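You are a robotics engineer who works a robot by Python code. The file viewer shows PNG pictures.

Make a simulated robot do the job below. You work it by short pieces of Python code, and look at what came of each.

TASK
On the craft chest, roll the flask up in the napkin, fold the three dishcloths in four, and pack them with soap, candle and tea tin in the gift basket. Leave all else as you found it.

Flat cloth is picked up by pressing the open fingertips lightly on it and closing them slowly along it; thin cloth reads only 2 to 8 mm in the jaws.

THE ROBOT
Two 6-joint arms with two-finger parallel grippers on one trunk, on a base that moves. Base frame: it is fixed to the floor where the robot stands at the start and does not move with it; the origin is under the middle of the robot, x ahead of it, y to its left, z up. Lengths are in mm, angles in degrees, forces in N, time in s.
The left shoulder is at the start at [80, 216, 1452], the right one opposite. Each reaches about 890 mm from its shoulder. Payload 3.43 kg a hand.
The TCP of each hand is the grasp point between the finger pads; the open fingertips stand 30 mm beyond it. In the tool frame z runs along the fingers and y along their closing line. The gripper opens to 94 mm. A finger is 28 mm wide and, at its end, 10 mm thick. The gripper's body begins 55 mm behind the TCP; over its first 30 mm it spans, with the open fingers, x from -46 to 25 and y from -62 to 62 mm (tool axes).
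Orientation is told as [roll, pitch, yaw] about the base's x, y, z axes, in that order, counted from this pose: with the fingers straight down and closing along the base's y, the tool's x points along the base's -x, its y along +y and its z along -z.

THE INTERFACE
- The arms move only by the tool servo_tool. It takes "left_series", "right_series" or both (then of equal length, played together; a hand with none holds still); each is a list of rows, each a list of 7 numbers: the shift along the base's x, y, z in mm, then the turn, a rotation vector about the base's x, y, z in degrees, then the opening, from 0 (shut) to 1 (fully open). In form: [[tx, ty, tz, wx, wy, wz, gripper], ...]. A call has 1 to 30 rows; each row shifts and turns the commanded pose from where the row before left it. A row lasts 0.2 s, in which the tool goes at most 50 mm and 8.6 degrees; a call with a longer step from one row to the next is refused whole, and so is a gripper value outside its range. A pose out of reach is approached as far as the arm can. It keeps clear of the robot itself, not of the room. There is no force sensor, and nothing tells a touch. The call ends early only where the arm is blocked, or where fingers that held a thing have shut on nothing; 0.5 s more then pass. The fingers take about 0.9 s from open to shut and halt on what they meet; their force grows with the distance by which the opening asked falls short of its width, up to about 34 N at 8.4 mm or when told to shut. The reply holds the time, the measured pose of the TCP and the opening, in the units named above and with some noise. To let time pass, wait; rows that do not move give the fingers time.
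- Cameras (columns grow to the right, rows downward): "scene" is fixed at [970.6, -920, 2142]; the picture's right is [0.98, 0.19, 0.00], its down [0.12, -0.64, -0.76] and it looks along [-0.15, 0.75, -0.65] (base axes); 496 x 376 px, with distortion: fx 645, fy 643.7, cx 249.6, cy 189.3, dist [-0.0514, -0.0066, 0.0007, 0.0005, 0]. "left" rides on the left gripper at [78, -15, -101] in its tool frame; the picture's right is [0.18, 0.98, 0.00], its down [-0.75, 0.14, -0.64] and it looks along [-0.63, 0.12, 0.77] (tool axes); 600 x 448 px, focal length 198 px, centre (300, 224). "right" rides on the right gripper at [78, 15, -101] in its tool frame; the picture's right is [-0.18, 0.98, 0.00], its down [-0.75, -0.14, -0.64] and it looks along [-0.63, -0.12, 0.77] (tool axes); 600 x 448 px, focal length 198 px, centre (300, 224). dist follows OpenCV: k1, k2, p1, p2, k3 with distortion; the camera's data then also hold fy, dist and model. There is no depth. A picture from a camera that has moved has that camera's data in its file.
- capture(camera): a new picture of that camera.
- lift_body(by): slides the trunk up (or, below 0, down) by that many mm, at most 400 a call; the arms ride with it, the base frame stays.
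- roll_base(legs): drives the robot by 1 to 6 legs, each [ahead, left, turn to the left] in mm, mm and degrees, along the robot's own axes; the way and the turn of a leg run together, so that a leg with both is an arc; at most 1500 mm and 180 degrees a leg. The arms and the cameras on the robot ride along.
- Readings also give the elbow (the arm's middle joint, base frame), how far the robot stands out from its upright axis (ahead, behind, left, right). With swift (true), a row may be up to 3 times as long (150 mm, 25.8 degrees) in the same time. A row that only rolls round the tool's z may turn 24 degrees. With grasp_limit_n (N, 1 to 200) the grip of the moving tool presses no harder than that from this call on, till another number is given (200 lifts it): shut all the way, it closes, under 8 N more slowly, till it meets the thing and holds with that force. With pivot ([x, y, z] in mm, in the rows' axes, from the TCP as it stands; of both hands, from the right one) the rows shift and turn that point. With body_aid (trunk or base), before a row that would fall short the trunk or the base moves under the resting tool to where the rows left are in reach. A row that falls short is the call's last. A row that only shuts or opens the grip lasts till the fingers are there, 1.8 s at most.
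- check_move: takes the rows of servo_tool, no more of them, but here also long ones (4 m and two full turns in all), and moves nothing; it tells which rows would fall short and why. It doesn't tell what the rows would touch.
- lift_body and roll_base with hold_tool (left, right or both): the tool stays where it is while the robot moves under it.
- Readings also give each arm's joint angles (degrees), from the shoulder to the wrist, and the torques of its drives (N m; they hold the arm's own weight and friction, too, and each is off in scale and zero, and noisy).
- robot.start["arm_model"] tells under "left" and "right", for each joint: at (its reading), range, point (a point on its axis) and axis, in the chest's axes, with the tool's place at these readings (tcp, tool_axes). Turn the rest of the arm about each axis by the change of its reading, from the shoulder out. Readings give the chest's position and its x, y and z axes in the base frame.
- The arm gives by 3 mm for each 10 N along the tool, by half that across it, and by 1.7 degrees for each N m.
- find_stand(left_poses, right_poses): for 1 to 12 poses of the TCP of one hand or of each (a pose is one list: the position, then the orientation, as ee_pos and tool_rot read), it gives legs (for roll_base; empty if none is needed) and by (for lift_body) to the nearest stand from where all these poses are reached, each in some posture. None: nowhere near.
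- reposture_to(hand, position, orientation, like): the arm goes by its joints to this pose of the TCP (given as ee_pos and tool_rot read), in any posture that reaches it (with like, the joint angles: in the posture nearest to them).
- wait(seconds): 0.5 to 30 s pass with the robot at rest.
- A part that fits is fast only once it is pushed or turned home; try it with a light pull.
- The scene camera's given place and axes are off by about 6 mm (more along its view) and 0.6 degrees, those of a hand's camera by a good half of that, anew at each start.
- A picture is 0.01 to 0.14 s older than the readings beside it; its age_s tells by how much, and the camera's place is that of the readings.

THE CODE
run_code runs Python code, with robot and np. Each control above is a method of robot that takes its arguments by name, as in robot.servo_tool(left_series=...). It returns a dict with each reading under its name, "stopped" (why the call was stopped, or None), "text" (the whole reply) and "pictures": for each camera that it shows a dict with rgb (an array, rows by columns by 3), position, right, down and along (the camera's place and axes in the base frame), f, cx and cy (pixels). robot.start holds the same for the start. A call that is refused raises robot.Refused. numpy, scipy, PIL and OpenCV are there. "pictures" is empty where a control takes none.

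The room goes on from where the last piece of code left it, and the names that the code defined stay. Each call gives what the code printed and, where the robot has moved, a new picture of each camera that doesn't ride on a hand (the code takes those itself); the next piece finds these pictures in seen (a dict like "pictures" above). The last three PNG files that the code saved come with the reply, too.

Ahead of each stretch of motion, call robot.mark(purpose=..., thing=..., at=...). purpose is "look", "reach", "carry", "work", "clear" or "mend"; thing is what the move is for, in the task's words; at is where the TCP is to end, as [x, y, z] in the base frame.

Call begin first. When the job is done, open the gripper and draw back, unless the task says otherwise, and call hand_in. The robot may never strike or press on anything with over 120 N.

Request:
begin()

```text
The code runs in /workdir/runs/start0.
time: 0.0
left_ee_pos: [460.0, 364.3, 999.2]
left_tool_rot: [0.0, 0.0, 0.0]
left_gripper_width: 93.9
left_joint angles: [21.4, 10.8, 0.0, 104.4, 0.0, -115.2, -21.4]
left_joint torques: [0.03, 10.8, -0.49, 7.09, 0.11, 0.06, 0.02]
left_elbow: [177.0, 254.0, 1103.0]
right_ee_pos: [570.8, -66.2, 999.7]
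right_tool_rot: [0.0, 0.0, 0.0]
right_gripper_width: 93.9
right_joint angles: [-16.9, 27.2, 0.0, 80.1, 0.0, -107.3, 17.0]
right_joint torques: [0.12, 17.57, -0.03, 7.78, -0.01, -0.17, -0.01]
right_elbow: [270.0, -158.0, 1146.0]
trunk travel left (down, up): [-783.0, 57.0]
robot x, y, heading: [1.2, 2.2, 0.1]
stands out: [620.0, 330.0, 430.0, 300.0]
chest position: [0.3, 0.1, 1451.3]
chest axes: [[1.0, 0.0, -0.0002], [0.0, 1.0, -0.0001], [0.0002, 0.0001, 1.0]]
at 0 s; pictures: scene
```

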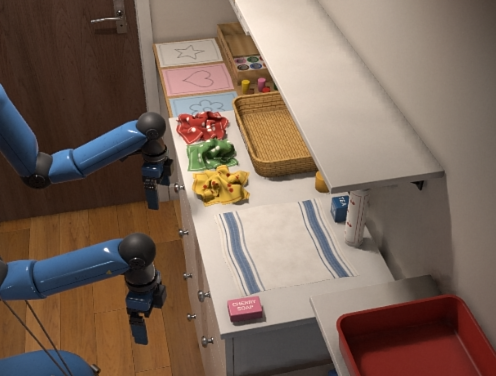

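```python
from PIL import Image
import cv2, json
print({k:(v if k not in('pictures','text') else '') for k,v in robot.start.items()})
def save(p,name,s=2):
    im=Image.fromarray(p['rgb']); im=im.resize((im.width*s,im.height*s),Image.LANCZOS); im.save(name)
P={}
for c in ['scene','left','right']:
    r=robot.capture(camera=c); P[c]=r['pictures'][c]
    print(c,{k:v for k,v in P[c].items() if k!='rgb'})
    save(P[c],c+'.png',3 if c=='scene' else 2)
```

```text
{'stopped': None, 'text': '', 'time': 0.0, 'left_ee_pos': [460.0, 364.3, 999.2], 'left_tool_rot': [0.0, 0.0, 0.0], 'left_gripper_width': 93.9, 'left_joint angles': [21.4, 10.8, 0.0, 104.4, 0.0, -115.2, -21.4], 'left_joint torques': [0.03, 10.8, -0.49, 7.09, 0.11, 0.06, 0.02], 'left_elbow': [177.0, 254.0, 1103.0], 'right_ee_pos': [570.8, -66.2, 999.7], 'right_tool_rot': [0.0, 0.0, 0.0], 'right_gripper_width': 93.9, 'right_joint angles': [-16.9, 27.2, 0.0, 80.1, 0.0, -107.3, 17.0], 'right_joint torques': [0.12, 17.57, -0.03, 7.78, -0.01, -0.17, -0.01], 'right_elbow': [270.0, -158.0, 1146.0], 'trunk travel left (down, up)': [-783.0, 57.0], 'robot x, y, heading': [1.2, 2.2, 0.1], 'stands out': [620.0, 330.0, 430.0, 300.0], 'chest position': [0.3, 0.1, 1451.3], 'chest axes': [[1.0, 0.0, -0.0002], [0.0, 1.0, -0.0001], [0.0002, 0.0001, 1.0]], 'pictures': '', 'arm_model': {'left': {'at': [21.37, 10.85, 0.0, 104.4, -0.02, -115.18, -21.37], 'range': [[-107.0, 107.0], [-66.0, 124.0], [0.0, 0.0], [2.0, 147.0], [-164.0, 164.0], [-115.0, 115.0], [-172.0, 172.0]], 'point': [[79.6, 215.5, 102.1], [79.7, 215.5, 0.2], [98.7, 223.0, -106.5], [177.1, 253.7, -348.7], [277.4, 292.9, -338.8], [459.3, 364.1, -246.7], [459.3, 364.1, -316.7]], 'axis': [[-0.0002, -0.0001, 1.0], [0.3644, -0.9312, 0.0], [0.0, 0.0, 0.0], [0.3644, -0.9312, 0.0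], [-0.8422, -0.3296, -0.4267], [0.3645, -0.9312, -0.0003], [-0.0012, -0.0008, 1.0]], 'slides': [False, False, False, False, False, False, False], 'tcp': [459.5, 364.2, -451.7], 'tool_axes': [[-1.0, -0.0002, -0.0012], [-0.0002, 1.0, 0.0008], [0.0012, 0.0008, -1.0]]}, 'right': {'at': [-16.93, 27.19, 0.0, 80.08, 0.0, -107.27, 16.98], 'range': [[-107.0, 107.0], [-66.0, 124.0], [0.0, 0.0], [2.0, 147.0], [-164.0, 164.0], [-115.0, 115.0], [-172.0, 172.0]], 'point': [[79.6, -215.7, 102.1], [79.7, -215.7, 0.2], [127.2, -201.2, -96.5], [269.7, -157.9, -305.2], [373.0, -126.4, -310.4], [570.3, -66.4, -246.2], [570.3, -66.4, -316.2]], 'axis': [[0.0002, 0.0001, -1.0], [0.2912, -0.9567, 0.0], [0.0, 0.0, 0.0], [0.2912, -0.9567, 0.0], [0.9135, 0.2781, 0.2971], [0.2912, -0.9566, 0.0], [0.0002, 0.0001, -1.0]], 'slides': [False, False, False, False, False, False, False], 'tcp': [570.3, -66.3, -451.2], 'tool_axes': [[-1.0, 0.0008, -0.0002], [0.0008, 1.0, 0.0001], [0.0002, 0.0001, -1.0]]}}}
scene {'position': array([ 970.6, -920. , 2142. ]), 'right': array([0.9817, 0.1904, 0.    ]), 'down': array([ 0.1232, -0.635 , -0.7626]), 'along': array([-0.1452,  0.7487, -0.6469]), 'f': 645.0, 'cx': 249.6, 'cy': 189.3, 'fy': 643.7, 'dist': array([-0.0514, -0.0066,  0.0007,  0.0005,  0.    ]), 'model': 'radial', 'age_s': 0.104}
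left {'position': array([ 383. ,  349.7, 1099.7]), 'right': array([-0.1854,  0.9827,  0.0013]), 'down': array([0.7532, 0.1412, 0.6424]), 'along': array([ 0.6312,  0.1201, -0.7663]), 'f': 198.5, 'cx': 300.0, 'cy': 224.0, 'age_s': 0.111}
right {'position': array([ 493.2,  -51.4, 1101.5]), 'right': array([1.835e-01, 9.830e-01, 4.000e-04]), 'down': array([ 0.7541, -0.141 ,  0.6415]), 'along': array([ 0.6306, -0.1175, -0.7671]), 'f': 198.5, 'cx': 300.0, 'cy': 224.0, 'age_s': 0.102}
at 0 s; pictures: scene.png, left.png, right.png
```

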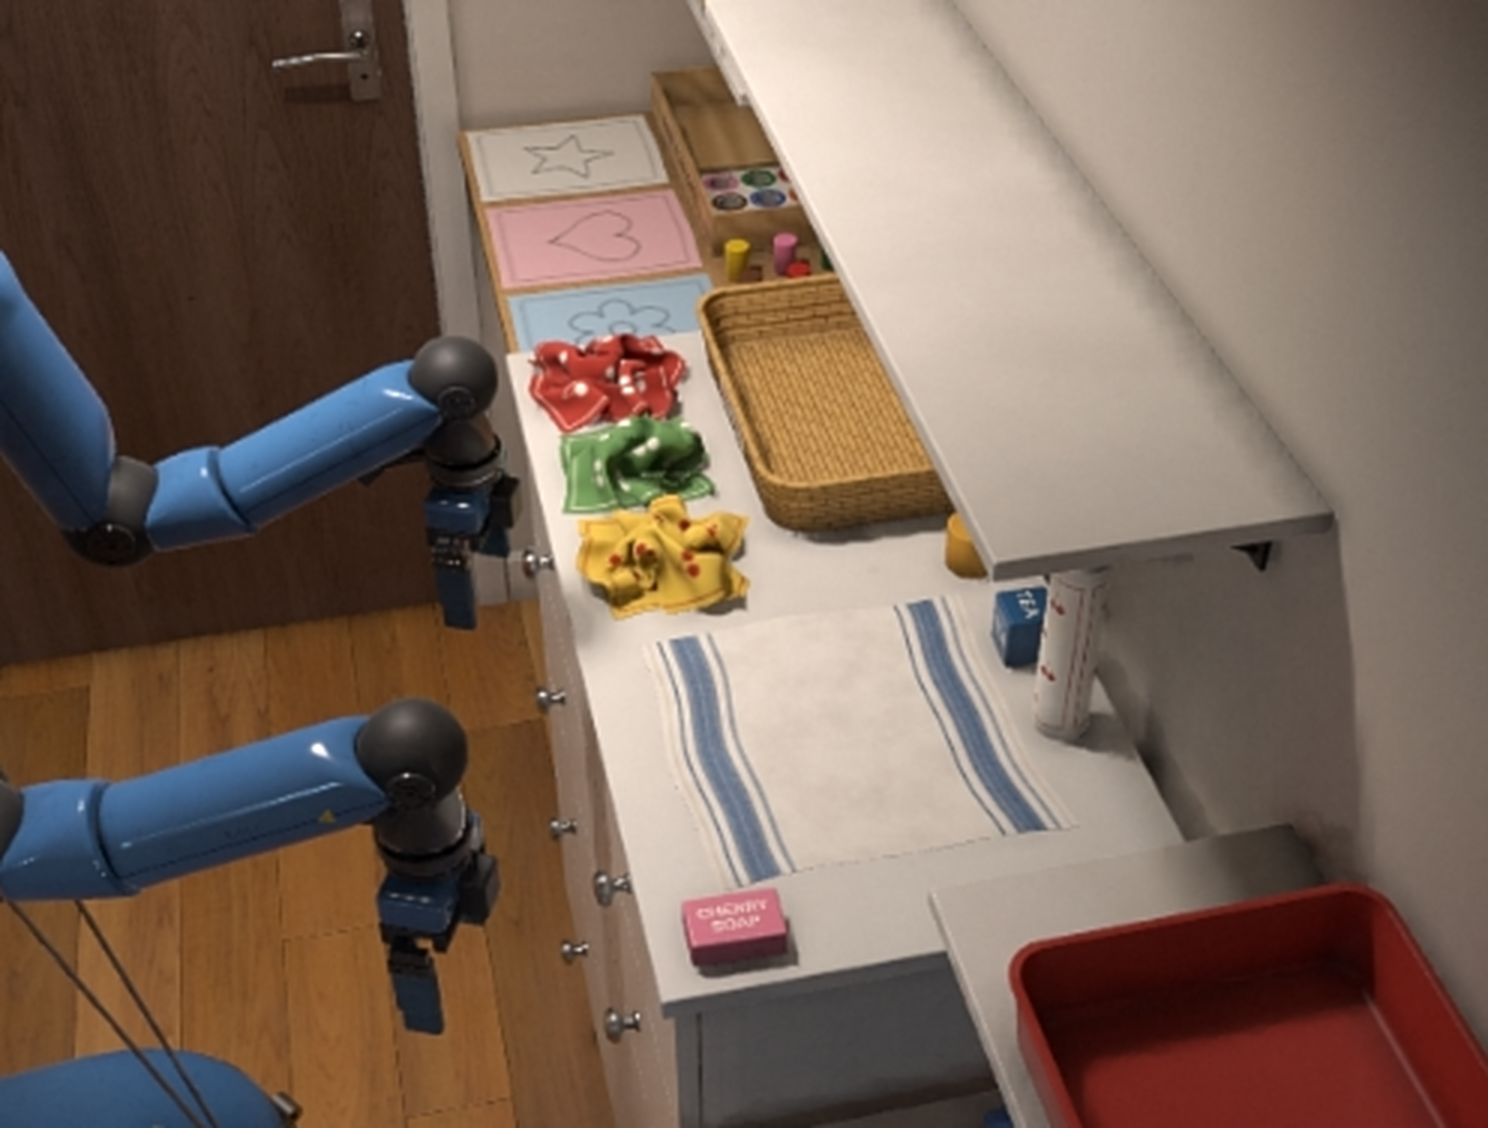

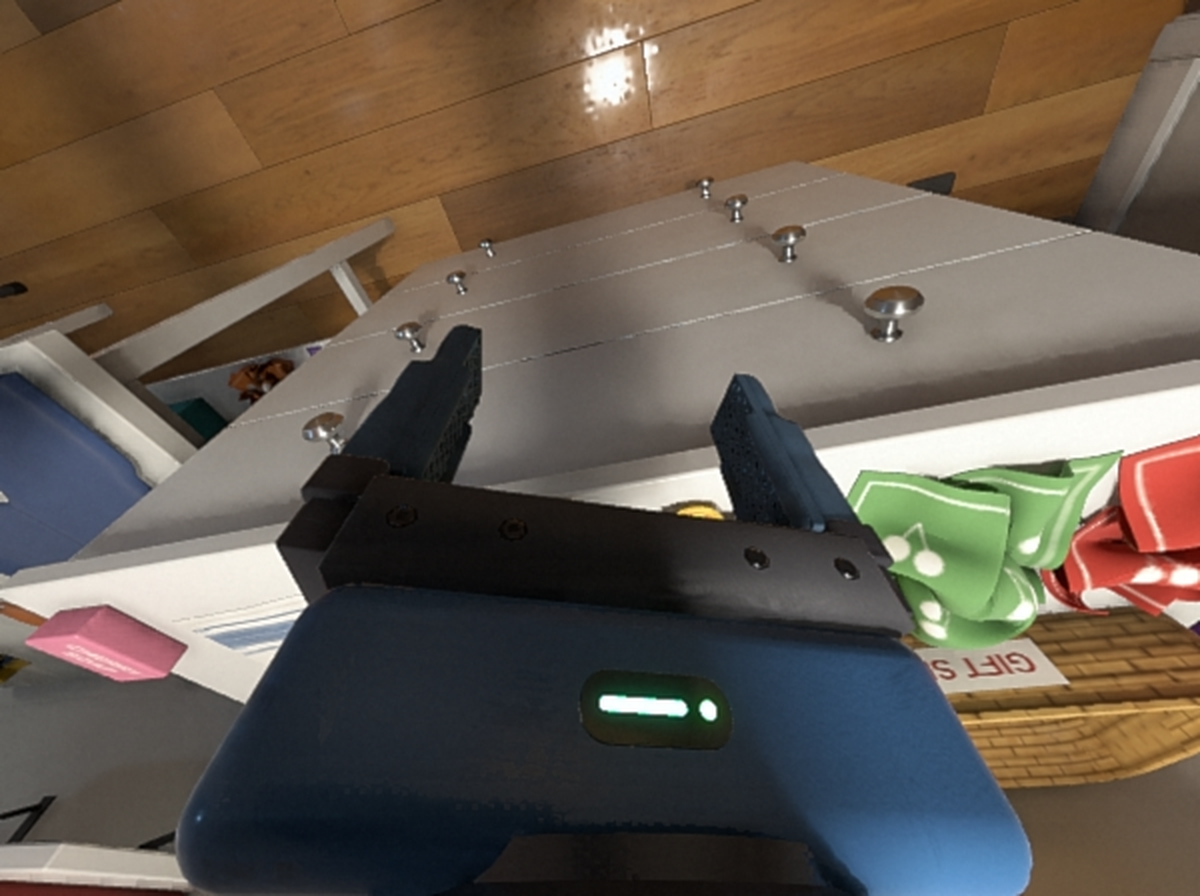

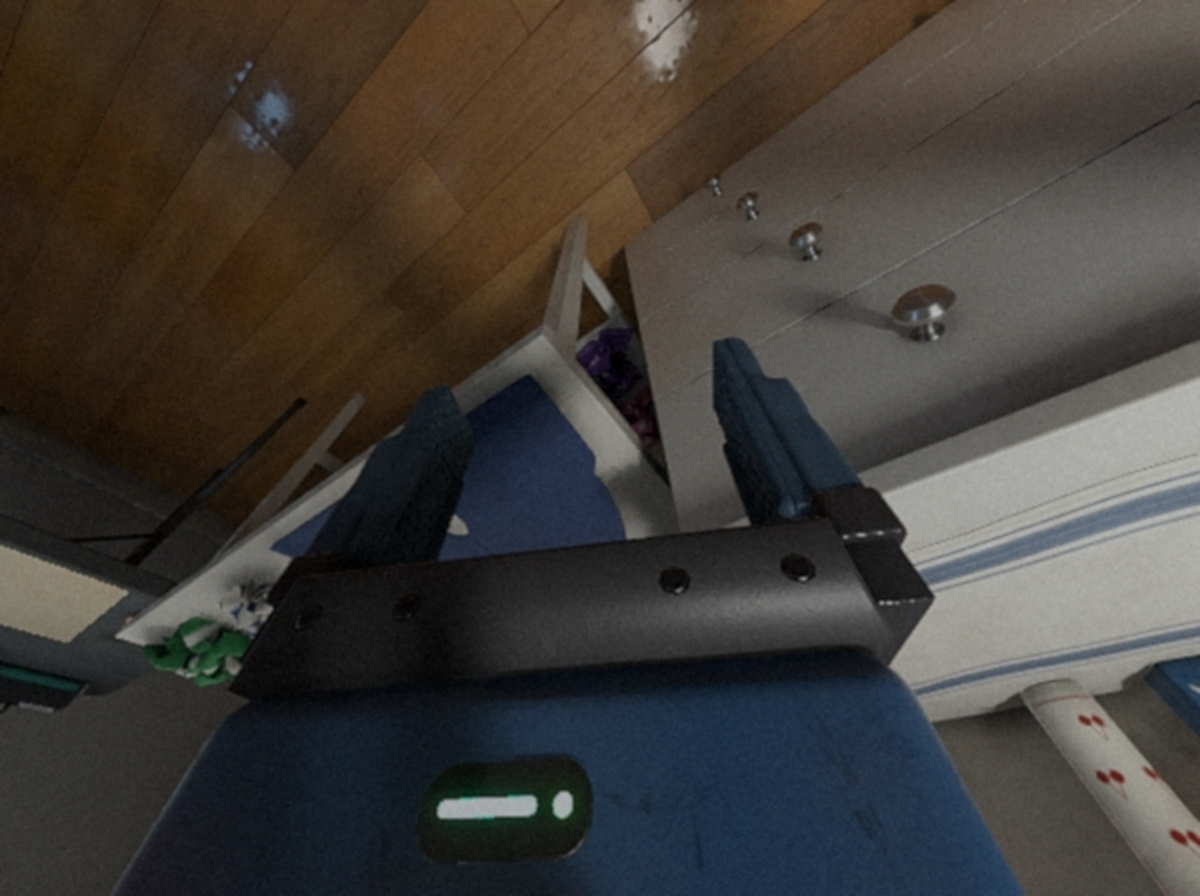

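```python
np.set_printoptions(precision=1,suppress=True,linewidth=150)
def ray(p,u,v):
    fx=p['f'];fy=p.get('fy',fx)
    if 'dist' in p and p['dist'] is not None:
        K=np.array([[fx,0,p['cx']],[0,fy,p['cy']],[0,0,1]])
        x,y=cv2.undistortPoints(np.array([[[u,v]]],float),K,np.array(p['dist'],float))[0,0]
    else: x,y=(u-p['cx'])/fx,(v-p['cy'])/fy
    d=np.array(p['right'])*x+np.array(p['down'])*y+np.array(p['along'])
    return np.array(p['position'],float),d/np.linalg.norm(d)
def onz(p,u,v,z):
    o,d=ray(p,u,v); return o+d*(z-o[2])/d[2]
def proj(p,X):
    X=np.atleast_2d(np.array(X,float))-p['position']
    x=X@p['right'];y=X@p['down'];z=X@p['along']
    x=x/z;y=y/z
    if 'dist' in p and p['dist'] is not None:
        k1,k2,p1,p2,k3=p['dist'];r2=x*x+y*y;q=1+k1*r2+k2*r2*r2+k3*r2**3
        x,y=x*q+2*p1*x*y+p2*(r2+2*x*x),y*q+p1*(r2+2*y*y)+2*p2*x*y
    return np.stack([p['cx']+p['f']*x,p['cy']+p.get('fy',p['f'])*y],-1)
def tri(*obs):
    A=np.zeros((3,3));b=np.zeros(3);R=[]
    for p,u,v in obs:
        o,d=ray(p,u,v);M=np.eye(3)-np.outer(d,d);A+=M;b+=M@o;R.append((o,M))
    X=np.linalg.solve(A,b)
    return X,[round(float(np.linalg.norm(M@(X-o))),1) for o,M in R]
def s(p,u,v,k): return (p,(u+.5)/k-.5,(v+.5)/k-.5)
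S,L,R_=P['scene'],P['left'],P['right']
print('knob top right',tri(s(S,606,887,3),s(L,323,425,2),s(R_,924,300,2)))
print('knob top left',tri(s(S,533,563,3),s(L,894,298,2)))
print('knob 2 right',tri(s(S,566,950,3),s(L,409,332,2),s(R_,805,236,2)))
print('green corner',tri(s(S,564,513,3),s(L,862,471,2)))
print('green corner2',tri(s(S,560,435,3),s(L,1123,452,2)))
print('flask bottom',tri(s(S,1058,733,3),s(R_,1050,688,2)))
def crop(p,box,k,name,grid=None):
    im=Image.fromarray(p['rgb']).crop(box); im=im.resize((im.width*k,im.height*k),Image.BICUBIC); im.save(name)
crop(S,(160,80,400,340),5,'c.png')
```

```text
knob top right (array([631.2, 152.8, 823. ]), [2.4, 2.1, 0.4])
knob top left (array([443.6, 577.6, 814.5]), [3.2, 3.2])
knob 2 right (array([600.7, 158.1, 686.2]), [27.1, 19.0, 36.7])
green corner (array([503.3, 519. , 940.9]), [0.3, 0.3])
green corner2 (array([465.1, 644.4, 941.6]), [0.0, 0.0])
flask bottom (array([1005.8,  304.5,  947.6]), [5.7, 5.7])
at 0 s; pictures: c.png
```

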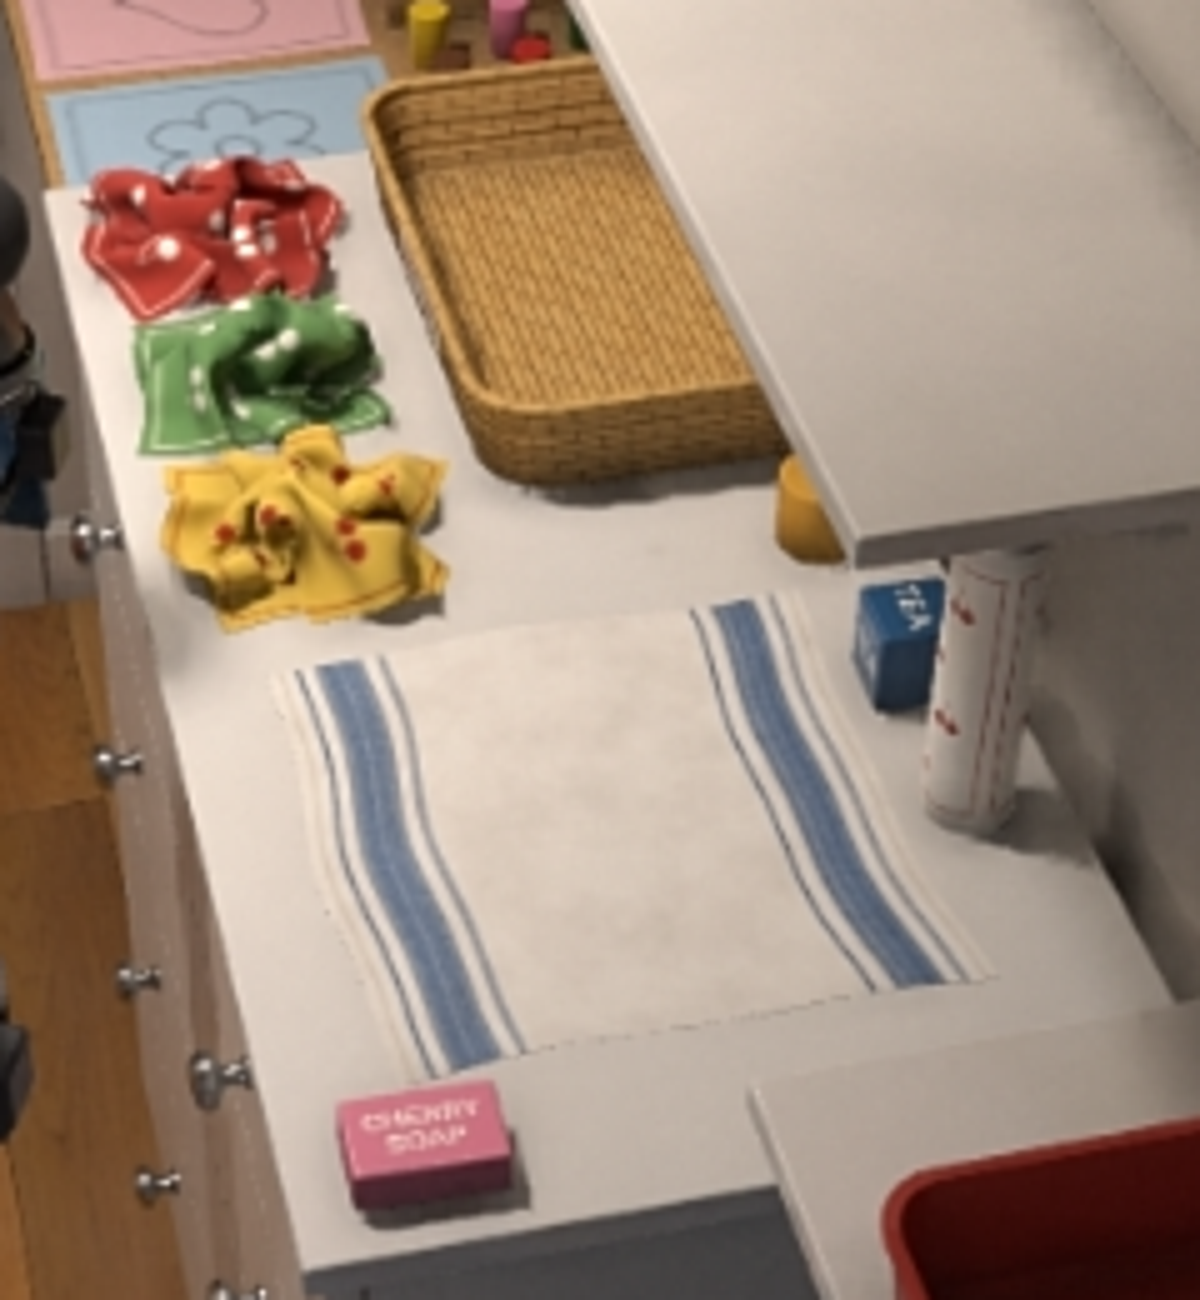

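```python
ZT=937.
def cs(u,v): return ((u+.5)/5-.5+160,(v+.5)/5-.5+80)
for n,(u,v) in dict(fl=(46,190),fr=(302,1271),br1=(1170,1000),br2=(1035,730),r1=(778,1185),l1=(365,152),n1=(272,675),n2=(797,593),n3=(998,977),n4=(415,1082)).items():
    print(n,onz(S,*cs(u,v),ZT))
a=onz(S,*cs(302,1271),ZT);b=onz(S,*cs(46,190),ZT)
print(np.degrees(np.arctan2(*(b-a)[[1,0]]))-90,np.linalg.norm(b-a))
```

```text
fl [365.4 786.6 937. ]
fr [731.1 -41.  937. ]
br1 [1117.5  201.6  937. ]
br2 [1040.6  385.4  937. ]
r1 [939.3  49.8 937. ]
l1 [564.5 871.6 937. ]
n1 [624.2 349.7 937. ]
n2 [901.3 473.7 937. ]
n3 [1032.4  201.   937. ]
n4 [759.6  79.1 937. ]
23.83962644379659 904.8365616650821
at 0 s; pictures: none, as the robot has not moved
```

```python
from PIL import ImageDraw
TH=23.84; O=np.array([731.1,-41.,0])
def setframe():
    global U,V,Z,RC
    t=np.radians(TH);U=np.array([np.cos(t),np.sin(t),0]);V=np.array([-np.sin(t),np.cos(t),0]);Z=np.array([0,0,1.])
    RC=np.stack([U,V,Z],1)
setframe()
def W(u,v,h=0): return O+U*u+V*v+Z*(ZT+h)
def C(X): return (np.array(X,float)-O-Z*ZT)@RC
def ortho(p,name,ur=(-50,520),vr=(-50,960),h=0,k=1.4,grid=50,ret=False):
    # picture: v grows to the left, u grows upward (as robot sees it)
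    vs=np.arange(vr[1],vr[0],-1/k);us=np.arange(ur[1],ur[0],-1/k)
    VV,UU=np.meshgrid(vs,us)
    X=O+UU[...,None]*U+VV[...,None]*V+Z*(ZT+h)
    px=proj(p,X.reshape(-1,3)).reshape(*UU.shape,2).astype(np.float32)
    bad=((X-p['position'])@p['along'])<1
    px[bad]=-10
    im=cv2.remap(p['rgb'],px[...,0],px[...,1],cv2.INTER_CUBIC)
    im=Image.fromarray(im)
    if grid:
        d=ImageDraw.Draw(im,'RGBA')
        for u in range(int(np.ceil(ur[0]/grid))*grid,int(ur[1]),grid):
            y=(ur[1]-u)*k;d.line([(0,y),(im.width,y)],fill=(0,255,255,70));d.text((2,y-11),str(u),fill=(255,0,255,255))
        for v in range(int(np.ceil(vr[0]/grid))*grid,int(vr[1]),grid):
            x=(vr[1]-v)*k;d.line([(x,0),(x,im.height)],fill=(0,255,255,70));d.text((x+2,2),str(v),fill=(255,0,255,255))
    if name: im.save(name)
    return im
ortho(S,'o.png')
ortho(L,'ol.png')
print(C([0,0,0]),C(S['position']))
```

```text
[-652.1  333.  -937. ] [-136.2 -900.8 1205. ]
at 0 s; pictures: o.png, ol.png
```

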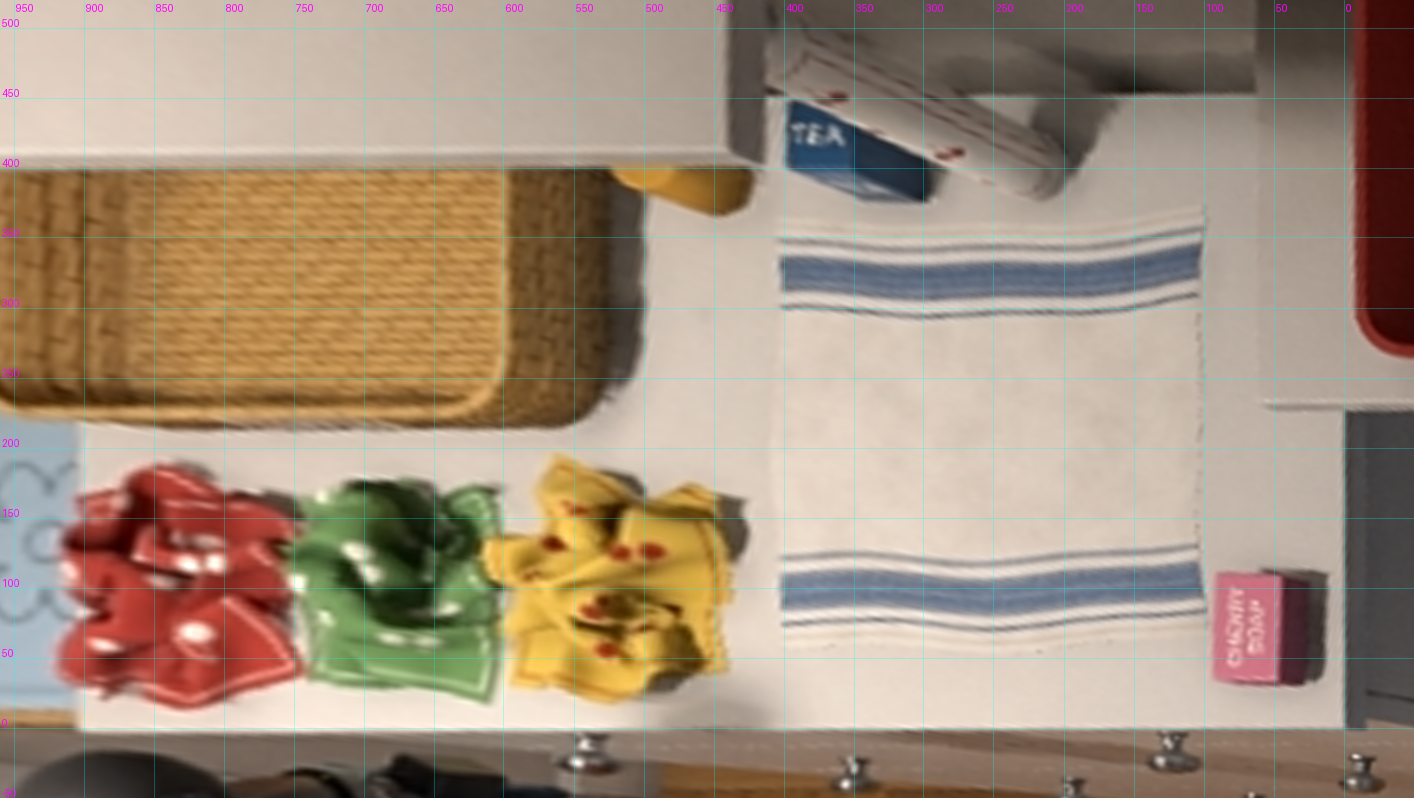

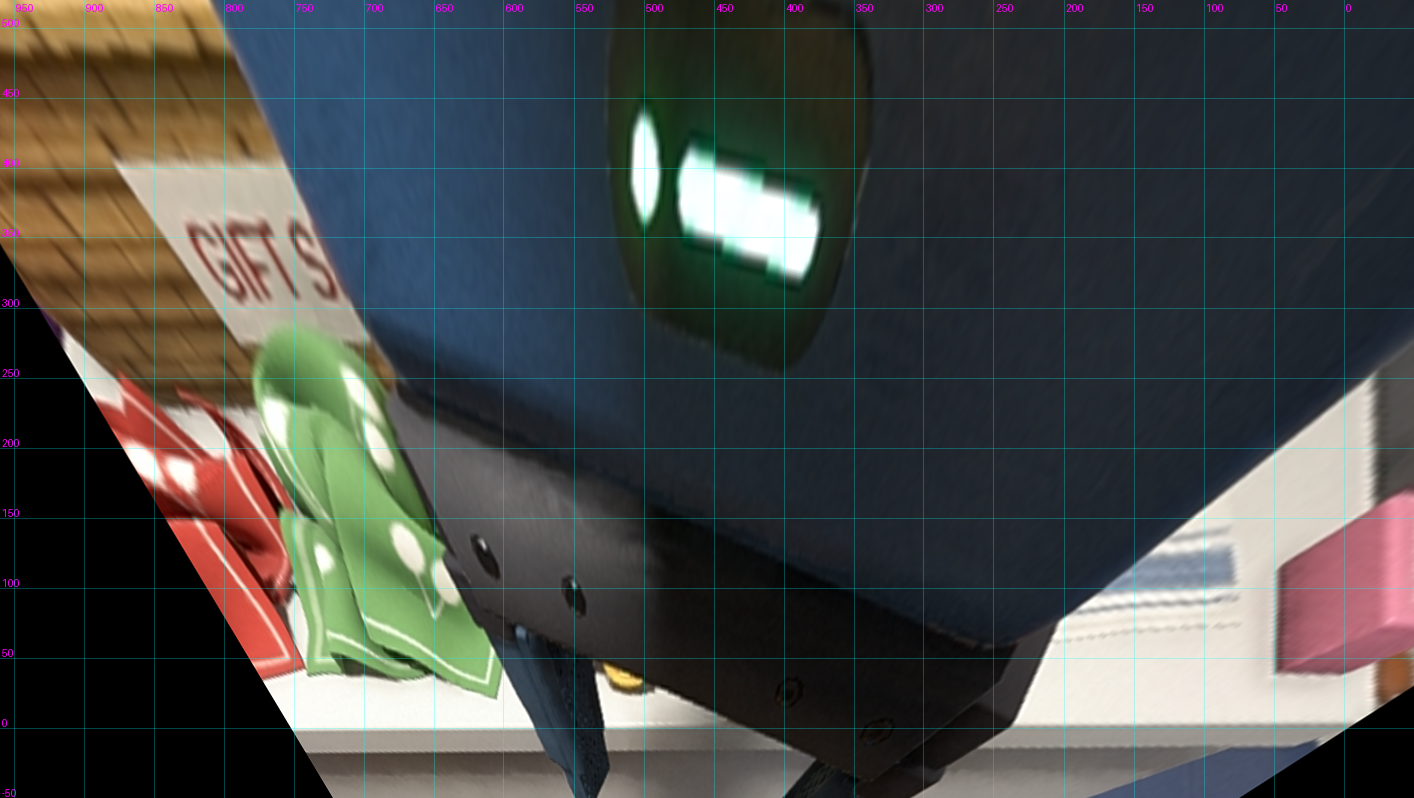

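```python
def onu(p,x,y,u):
    o,d=ray(p,x,y);o=C(o);d=d@RC;return o+d*(u-o[0])/d[0]
def onv(p,x,y,v):
    o,d=ray(p,x,y);o=C(o);d=d@RC;return o+d*(v-o[1])/d[1]
def onh(p,x,y,h): return C(onz(p,x,y,ZT+h))
for uw in (455,470,500):
    q=onu(S,*s(S,1333,510,3)[1:],uw);print('shelf back',q,'front',onh(S,*s(S,992,565,3)[1:],q[2]))
    q=onu(S,*s(S,1290,826,3)[1:],uw);print('shelf2 back',q,'front',onh(S,*s(S,930,893,3)[1:],q[2]))
print('flask base front',onh(S,*cs(975,835),0),onh(S,*cs(925,800),0),onh(S,*cs(1015,805),0))
print('flask vis top',onv(S,*cs(1000,548),200))
for z in (150,250,350): print('base',onz(S,*s(S,285,1105,3)[1:],z),onz(S,*s(S,150,1052,3)[1:],z))
crop(S,(290,150,400,270),9,'c.png')
crop(L,(0,300,200,448),6,'c2.png')
crop(R_,(450,280,600,448),6,'c3.png')
```

```text
shelf back [455.  -24.8 419.6] front [219.4 -28.4 419.6]
shelf2 back [455.  -68.5 160.6] front [182.5 -69.8 160.6]
shelf back [470.   -2.5 399.7] front [228.4  -6.2 399.7]
shelf2 back [470.  -47.4 134.1] front [190.6 -48.7 134.1]
shelf back [500.   41.9 359.9] front [246.4  38.  359.9]
shelf2 back [500.   -5.2  81.1] front [206.7  -6.5  81.1]
flask base front [396.3 196.6   0. ] [379.3 227.1   0. ] [424.6 212.9   0. ]
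flask vis top [388.4 200.  196. ]
base [163.8 296.4 150. ] [-28.9 335.7 150. ]
base [204.3 235.3 250. ] [ 21.2 272.7 250. ]
base [244.8 174.3 350. ] [ 71.4 209.7 350. ]
at 0 s; pictures: c.png, c2.png, c3.png
```

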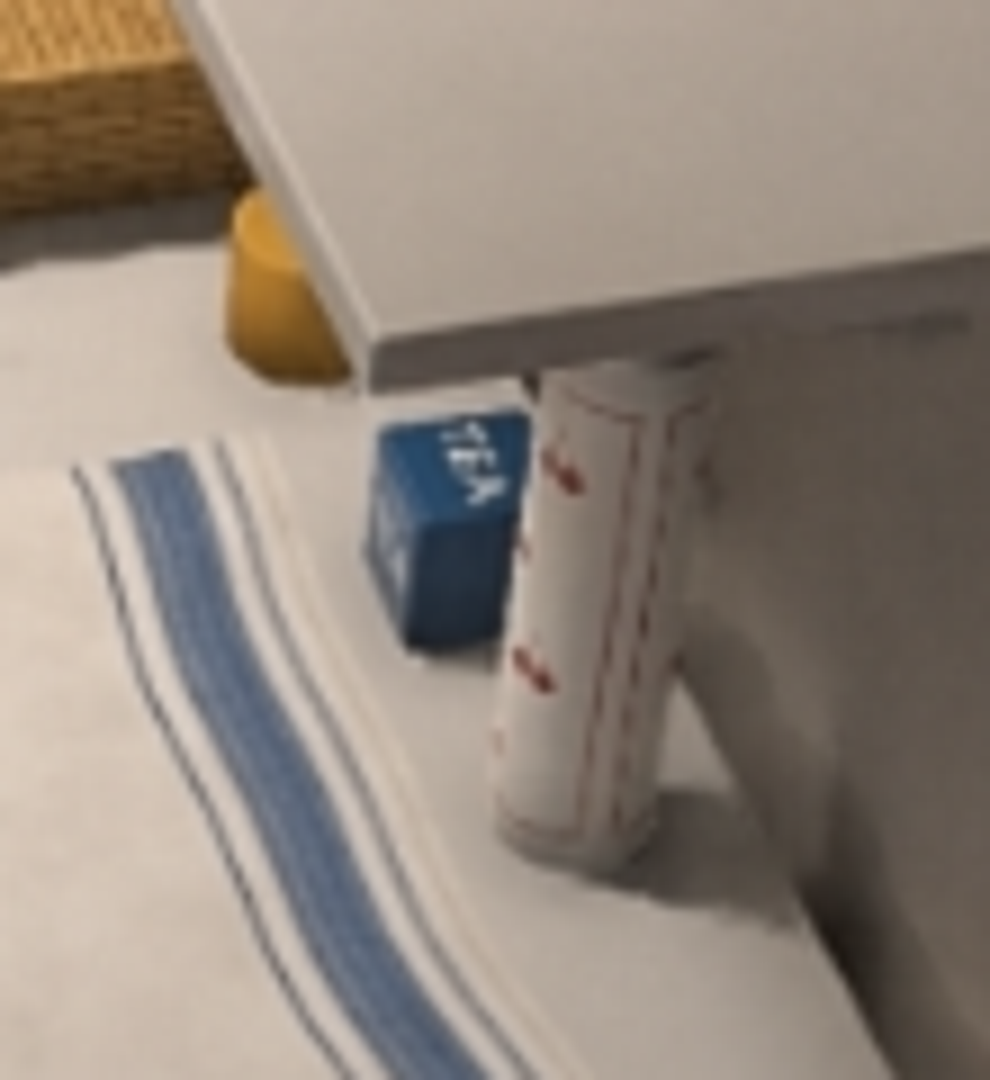

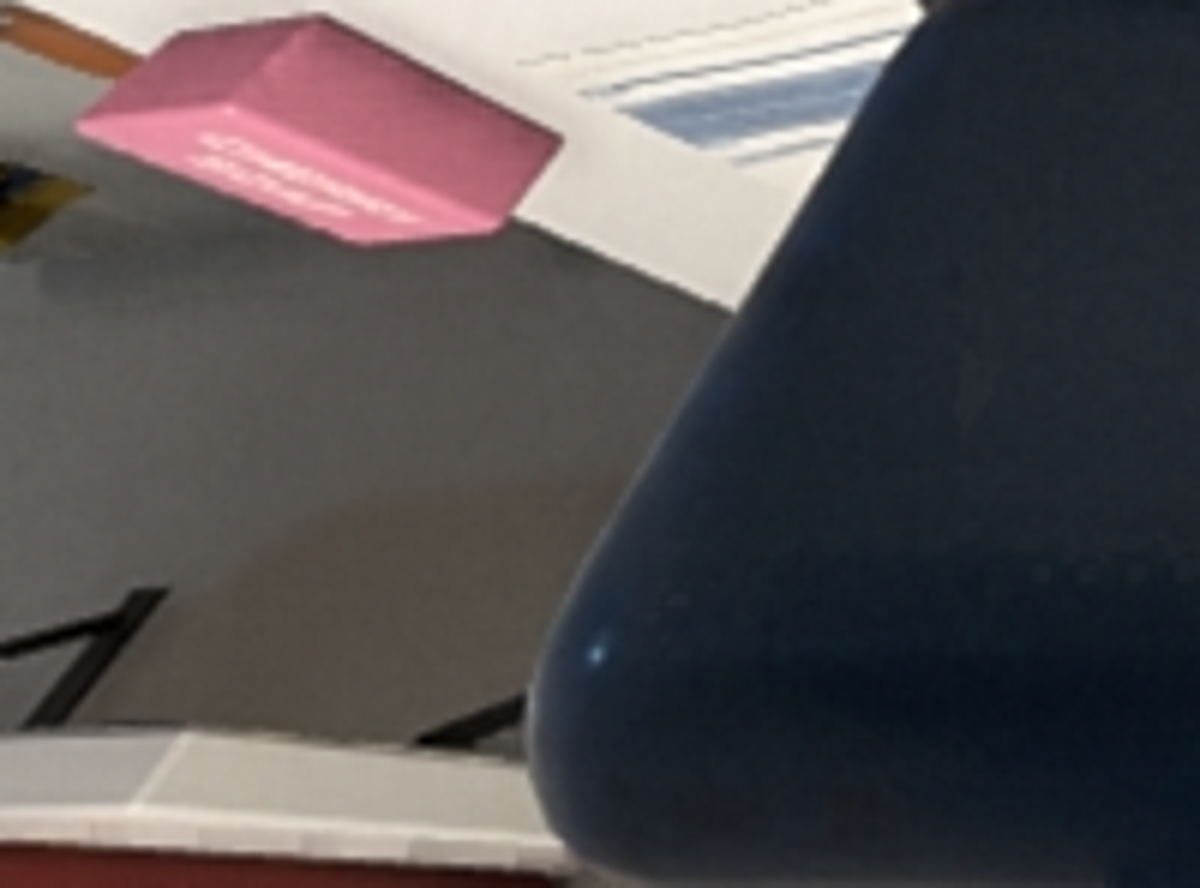

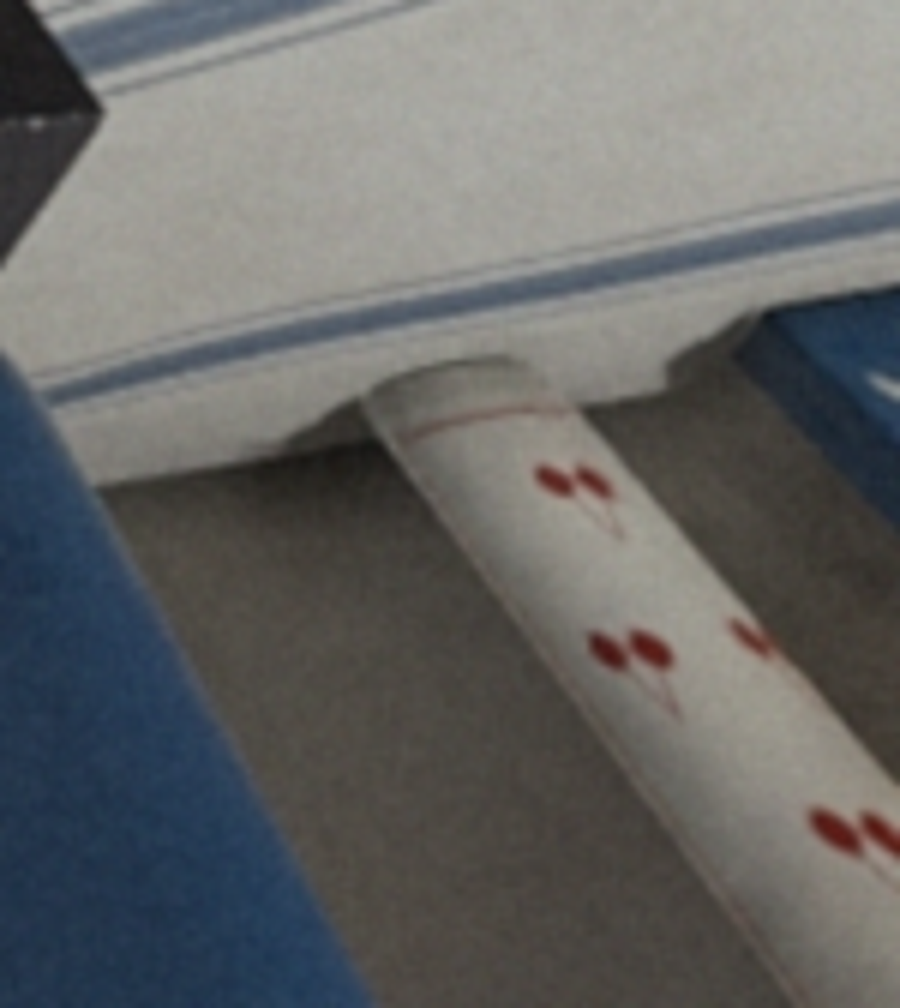

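```python
from scipy.spatial.transform import Rotation as Rot, Slerp
from scipy.optimize import least_squares
print('shelf2 corner',C(tri(s(S,930,893,3),(L,135/6-.5,805/6+300-.5))[0]),tri(s(S,930,893,3),(L,135/6-.5,805/6+300-.5))[1])
print('soap top corners',[ (C(tri((S,*cs(*a)),(L,b[0]/6-.5,b[1]/6+300-.5))[0])) for a,b in [((337,1103),(235,102)),((493,1081),(497,230)),((351,1181),(77,130))]])
for z in (100,200,300,400):
    print(z,'L top edge',[onz(L,x,0,z)[:2] for x in (100,200,300)])
    print(z,'base outline',[onz(S,*s(S,*q,3)[1:],z)[:2] for q in [(0,1090),(70,1060),(150,1052),(220,1066),(275,1103),(297,1110),(290,1126)]])
crop(S,(0,290,150,376),7,'c.png')
AM=robot.start['arm_model']
JI=[0,1,3,4,5,6]
def fk(hand,q7,full=False):
    m=AM[hand];R=np.eye(3);t=np.zeros(3);pts=[]
    for i in range(7):
        p=np.array(m['point'][i]);pts.append(R@p+t)
        if i==2: continue
        a=np.array(m['axis'][i]);r=Rot.from_rotvec(a/np.linalg.norm(a)*np.radians(q7[i]-m['at'][i])).as_matrix()
        t=R@(p-r@p)+t;R=R@r
    P_=R@np.array(m['tcp'])+t;T=R@np.array(m['tool_axes']).T
    return (P_,T,pts) if full else (P_,T)
R0=np.diag([-1.,1,-1])
def rpy2R(a): return Rot.from_euler('xyz',a,degrees=True).as_matrix()@R0
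def R2rpy(R): return Rot.from_matrix(R@R0.T).as_euler('xyz',degrees=True)
print(fk('left',AM['left']['at']))
```

```text
shelf2 corner [191.4 -47.5 133.5] [0.7, 0.7]
soap top corners [array([31. , 69.4, 29.6]), array([104.9,  64.8,  31.1]), array([29.4, 22.5, 30.9])]
100 L top edge [array([ 361.6, -339.8]), array([299. ,  -8.3]), array([236.3, 323.4])]
100 base outline [array([-215.7,  275.6]), array([-149.1,  335.3]), array([-54. , 367.3]), array([ 41.9, 365.1]), array([130.3, 327.2]), array([160.8, 323. ]), array([160.7, 299.5])]
200 L top edge [array([ 363.7, -270.8]), array([307.4,  27.5]), array([251., 326.])]
200 base outline [array([-157.6,  217. ]), array([-94.2, 273.8]), array([ -3.9, 304.2]), array([ 87.4, 302.2]), array([171.5, 266.1]), array([200.5, 262.1]), array([200.3, 239.8])]
300 L top edge [array([ 365.9, -201.8]), array([315.8,  63.3]), array([265.7, 328.7])]
300 base outline [array([-99.5, 158.5]), array([-39.4, 212.4]), array([ 46.3, 241.2]), array([132.8, 239.3]), array([212.6, 205. ]), array([240.1, 201.3]), array([240. , 180.1])]
400 L top edge [array([ 368. , -132.9]), array([324.2,  99.1]), array([280.4, 331.3])]
400 base outline [array([-41.4,  99.9]), array([ 15.4, 150.9]), array([ 96.5, 178.1]), array([178.3, 176.3]), array([253.8, 144. ]), array([279.8, 140.4]), array([279.6, 120.4])]
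(array([ 459.5,  364.2, -451.7]), array([[-1., -0.,  0.],
       [-0.,  1.,  0.],
       [-0.,  0., -1.]]))
at 0 s; pictures: c.png
```

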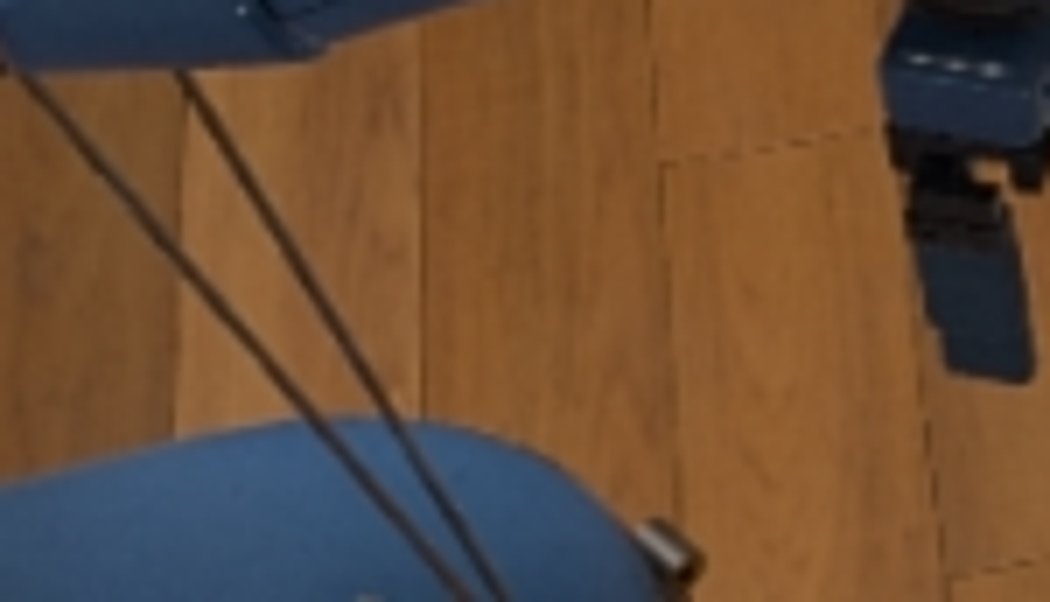

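```python
from scipy.interpolate import PchipInterpolator
ST=dict(robot.start)   # latest readings
CMD={h:dict(p=np.array(ST[h+'_ee_pos'],float),R=rpy2R(ST[h+'_tool_rot']),g=1.0) for h in('left','right')}
def ori(yaw=0,fwd=0,side=0):
    return RC@Rot.from_rotvec(np.radians([side,-fwd,0])).as_matrix()@Rot.from_euler('z',yaw,degrees=True).as_matrix()@R0
def chest(): return np.array(ST['chest position'],float),np.array(ST['chest axes'],float).T
def ik(hand,p,R,q0=None,ch=None):
    cp,cR=ch or chest(); p=cR.T@(p-cp);R=cR.T@R
    q=np.array(q0 if q0 is not None else ST[hand+'_joint angles'],float)
    rg=np.array(AM[hand]['range'])[JI]
    def f(x):
        q[JI]=x;P_,T=fk(hand,q)
        return np.r_[P_-p,200*Rot.from_matrix(T@R.T).as_rotvec()]
    r=least_squares(f,np.clip(q[JI],rg[:,0]+.01,rg[:,1]-.01),bounds=(rg[:,0],rg[:,1]),xtol=1e-4,ftol=1e-4)
    q[JI]=r.x
    return q,float(np.linalg.norm(r.fun))
def boxd(X,lo,hi): return np.linalg.norm(np.maximum(0,np.maximum(np.array(lo)-X,X-np.array(hi))),axis=-1)
OBS={'shelf':((215,-10,365),(480,1300,402)),'shelf2':((188,-900,100),(480,-45,290)),'wall':((468,-900,-900),(600,1500,1500))}
def handpts(p,R,g=1):
    pts=[]
    w=g*47
    for x in(-14,14):
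        for y in(-w-10,w+10): pts.append((x,y,30))
    for x in(-46,25):
        for y in(-62,0,62):
            for z in(-55,-100): pts.append((x,y,z))
    for x in(60,100):
        for y in(-38,38):
            for z in(-88,-125): pts.append((x,y,z))
    return p+np.array(pts)@R.T
def clear(hand,q,p,R,ch=None):
    cp,cR=ch or chest();_,_,pts=fk(hand,q,True);pts=[C(cR@x+cp) for x in pts]
    seg=lambda a,b:np.linspace(a,b,8)
    sph=[(seg(pts[1],pts[3]),60),(seg(pts[3],pts[5]),50),(seg(pts[5],C(p-R[:,2]*110)),48)]
    hp=C(handpts(p,R))
    out={n:round(min(min((boxd(X,*b)-r).min() for X,r in sph),boxd(hp,*b).min())) for n,b in OBS.items()}
    out['bodyh']=round(min(hp[4:,2].min(),min((X[:,2]-r).min() for X,r in sph[1:])))
    return out
def wp(u,v,h,R=None,g=None,tip=False,n=None):
    return dict(p=W(u,v,h),R=R,g=g,tip=tip,n=n)
def plan(left=None,right=None,mm=35,deg=6.5,ease=True):
    H={h:w for h,w in(('left',left),('right',right)) if w}
    K={}
    for h,ws in H.items():
        ks=[dict(CMD[h])]
        for w in ws:
            R=w['R'] if w.get('R') is not None else ks[-1]['R']
            p=w['p'] if w.get('p') is not None else ks[-1]['p']
            if w.get('tip'): p=p-30*R[:,2]
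            ks.append(dict(p=np.array(p,float),R=R,g=ks[-1]['g'] if w.get('g') is None else w['g'],n=w.get('n')))
        K[h]=ks
    def costs(ks): return np.array([max(np.linalg.norm(b['p']-a['p'])/mm,np.degrees(Rot.from_matrix(b['R']@a['R'].T).magnitude())/deg,b.get('n') or 0,.05) for a,b in zip(ks,ks[1:])])
    cs_={h:costs(k) for h,k in K.items()}
    if len(K)==2 and len(K['left'])==len(K['right']):
        m=np.maximum(cs_['left'],cs_['right']);cs_={h:m for h in K}
    Stot=max(c.sum() for c in cs_.values())
    N=int(np.ceil(Stot))+(1 if ease and Stot>1.5 else 0)
    while True:
        wv=np.ones(N)
        if ease and N>=3: wv[0]=wv[-1]=.5
        tt=np.r_[0,np.cumsum(wv)]/wv.sum();tt[-1]=1
        out={};ok=True
        for h,ks in K.items():
            sk=np.r_[0,np.cumsum(cs_[h])];sk/=sk[-1]
            pp=PchipInterpolator(sk,np.array([k['p'] for k in ks])@RC)(tt)@RC.T
            rr=Slerp(sk,Rot.from_matrix([k['R'] for k in ks]))(tt)
            gg=np.interp(tt,sk,[k['g'] for k in ks])
            rows=np.c_[np.diff(pp,axis=0),np.degrees((rr[1:]*rr[:-1].inv()).as_rotvec()),np.clip(gg[1:],0,1)]
            if np.linalg.norm(rows[:,:3],axis=1).max()>49 or np.linalg.norm(rows[:,3:6],axis=1).max()>8.5: ok=False
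            out[h]=dict(rows=rows,p=pp[1:],R=rr[1:].as_matrix(),g=gg[1:])
        if ok: return out
        N+=1
def audit(pl,ch=None,every=1,verbose=False):
    for h,d in pl.items():
        q=None;worst=0;cl={};qs=[]
        for i in list(range(0,len(d['p']),every))+[len(d['p'])-1]:
            q,e=ik(h,d['p'][i],d['R'][i],q,ch);q=q.copy();qs.append(q);worst=max(worst,e)
            c=clear(h,q,d['p'][i],d['R'][i],ch)
            if verbose: print(i,C(d['p'][i]),q[JI],round(e,1),c)
            for k,v in c.items(): cl[k]=min(cl.get(k,1e9),v)
        qs=np.array(qs)[:,JI]
        print(h,len(d['p']),'rows; ikerr',round(worst,1),cl,'\n   qmin',qs.min(0),'qmax',qs.max(0),'maxstep',np.abs(np.diff(qs,axis=0)).max().round(1))
def upd(r):
    ST.update({k:v for k,v in r.items() if k not in('pictures',)})
def rep(hs=('left','right')):
    for h in hs:
        p=np.array(ST[h+'_ee_pos']);R=rpy2R(ST[h+'_tool_rot'])
        print(h,'tcp',C(p),'tip',C(p+30*R[:,2]),'err',(p-CMD[h]['p'])@RC,np.degrees(Rot.from_matrix(R@CMD[h]['R'].T).as_rotvec())@RC,'w',ST[h+'_gripper_width'],'tq',ST[h+'_joint torques'])
def sync(hs=('left','right')):
    for h in hs: CMD[h]['p']=np.array(ST[h+'_ee_pos'],float);CMD[h]['R']=rpy2R(ST[h+'_tool_rot'])
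def run(pl,quiet=False,**kw):
    N=len(next(iter(pl.values()))['rows'])
    for a in range(0,N,30):
        b=min(N,a+30)
        r=robot.servo_tool(**{h+'_series':d['rows'][a:b].round(4).tolist() for h,d in pl.items()},**kw);upd(r)
        for h,d in pl.items(): CMD[h]=dict(p=d['p'][b-1].copy(),R=d['R'][b-1].copy(),g=float(d['g'][b-1]))
        if r['stopped']:
            print('STOPPED',r['stopped']);print(r['text']);rep(pl.keys());sync(pl.keys());raise RuntimeError('stopped')
    if not quiet: rep(pl.keys())
    return r
def mark(purpose,thing,p): robot.mark(purpose=purpose,thing=thing,at=[round(float(x),1) for x in p])
def cap(c):
    r=robot.capture(camera=c);upd(r);return r['pictures'][c]
BU,BV=-380,420
def rob2w(u,v,h): return np.array([u-BU,v-BV,ZT+h])
pl=plan(left=[dict(p=rob2w(60,620,150),R=RC.T@ori(0,25))],right=[dict(p=rob2w(200,215,150),R=RC.T@ori(0,60))])
audit(pl)
print(robot.check_move(left_series=pl['left']['rows'].tolist(),right_series=pl['right']['rows'].tolist())['text'])
```

```text
left 11 rows; ikerr 0.5 {'shelf': 272, 'shelf2': 480, 'wall': 490, 'bodyh': 100} 
   qmin [  -3.3   -3.7  106.4   -1.4 -115.   -20.4] qmax [  20.6    9.9  135.8    2.7 -107.1    2.5] maxstep 4.0
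right 11 rows; ikerr 0.0 {'shelf': 345, 'shelf2': 307, 'wall': 563, 'bodyh': 101} 
   qmin [ -16.5   -2.7   83.6   -5.9 -106.2    2.1] qmax [ -1.9  25.4 118.   -0.9 -55.2  16.2] maxstep 7.5
every row is in reach
at 0 s; pictures: scene
```

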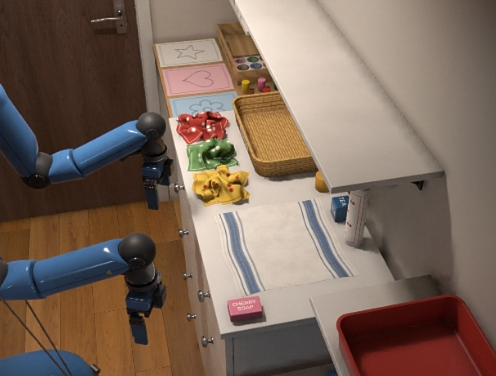

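```python
def capn(c,n=4):
    ps=[cap(c) for i in range(n)]
    p=dict(ps[-1]);p['rgb']=np.mean([q['rgb'] for q in ps],0).round().astype(np.uint8);return p
S0=capn('scene',6)
mark('reach','flask',W(200,215,150))
run(pl,quiet=True)
tgt=W(BU,BV)[:2]-np.array(ST['robot x, y, heading'][:2]);th=np.radians(TH-ST['robot x, y, heading'][2])
a=Rot.from_euler('z',-th/2).apply([*tgt,0])[:2]/np.sinc(th/2/np.pi)
print(tgt,a)
r=robot.roll_base(legs=[[float(a[0]),float(a[1]),float(np.degrees(th))]]);upd(r);print(r['text'])
sync();rep()
print(C([*ST['robot x, y, heading'][:2],0]))
L1=capn('left');R1=capn('right');save(L1,'left.png');save(R1,'right.png')
```

```text
[212.6 187.4] [248.3 140.6]
time: 5.9
left_ee_pos: [541.5, 545.3, 1086.8]
left_tool_rot: [0.0, -25.1, 23.8]
left_gripper_width: 93.9
left_joint angles: [-3.3, -3.8, 0.0, 136.0, -1.5, -107.0, 2.6]
left_joint torques: [0.21, 5.92, -0.5, 6.67, 0.15, 0.55, 0.01]
left_elbow: [217.0, 419.0, 1087.0]
right_ee_pos: [832.0, 230.1, 1086.9]
right_tool_rot: [0.4, -59.9, 23.1]
right_gripper_width: 93.9
right_joint angles: [-1.9, -2.8, 0.0, 118.2, -2.1, -55.4, 2.4]
right_joint torques: [-0.03, 8.92, -0.33, 8.31, -0.05, 0.91, -0.08]
right_elbow: [396.0, 28.0, 1088.0]
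trunk travel left (down, up): [-783.0, 57.0]
robot x, y, heading: [215.2, 184.4, 23.9]
stands out: [610.0, 390.0, 340.0, 370.0]
chest position: [219.3, 185.9, 1451.3]
chest axes: [[0.9159, 0.4013, -0.0008], [-0.4013, 0.9159, -0.0006], [0.0005, 0.0008, 1.0]]
left tcp [ 63.6 612.9 149.8] tip [ 76.3 612.9 122.6] err [0. 0. 0.] [0. 0. 0.] w 93.9 tq [0.21, 5.92, -0.5, 6.67, 0.15, 0.55, 0.01]
right tcp [201.9 207.2 149.9] tip [227.8 207.1 134.9] err [0. 0. 0.] [0. 0. 0.] w 93.9 tq [-0.03, 8.92, -0.33, 8.31, -0.05, 0.91, -0.08]
[-380.8  414.7 -937. ]
at 6 s; pictures: scene, left.png, right.png
```

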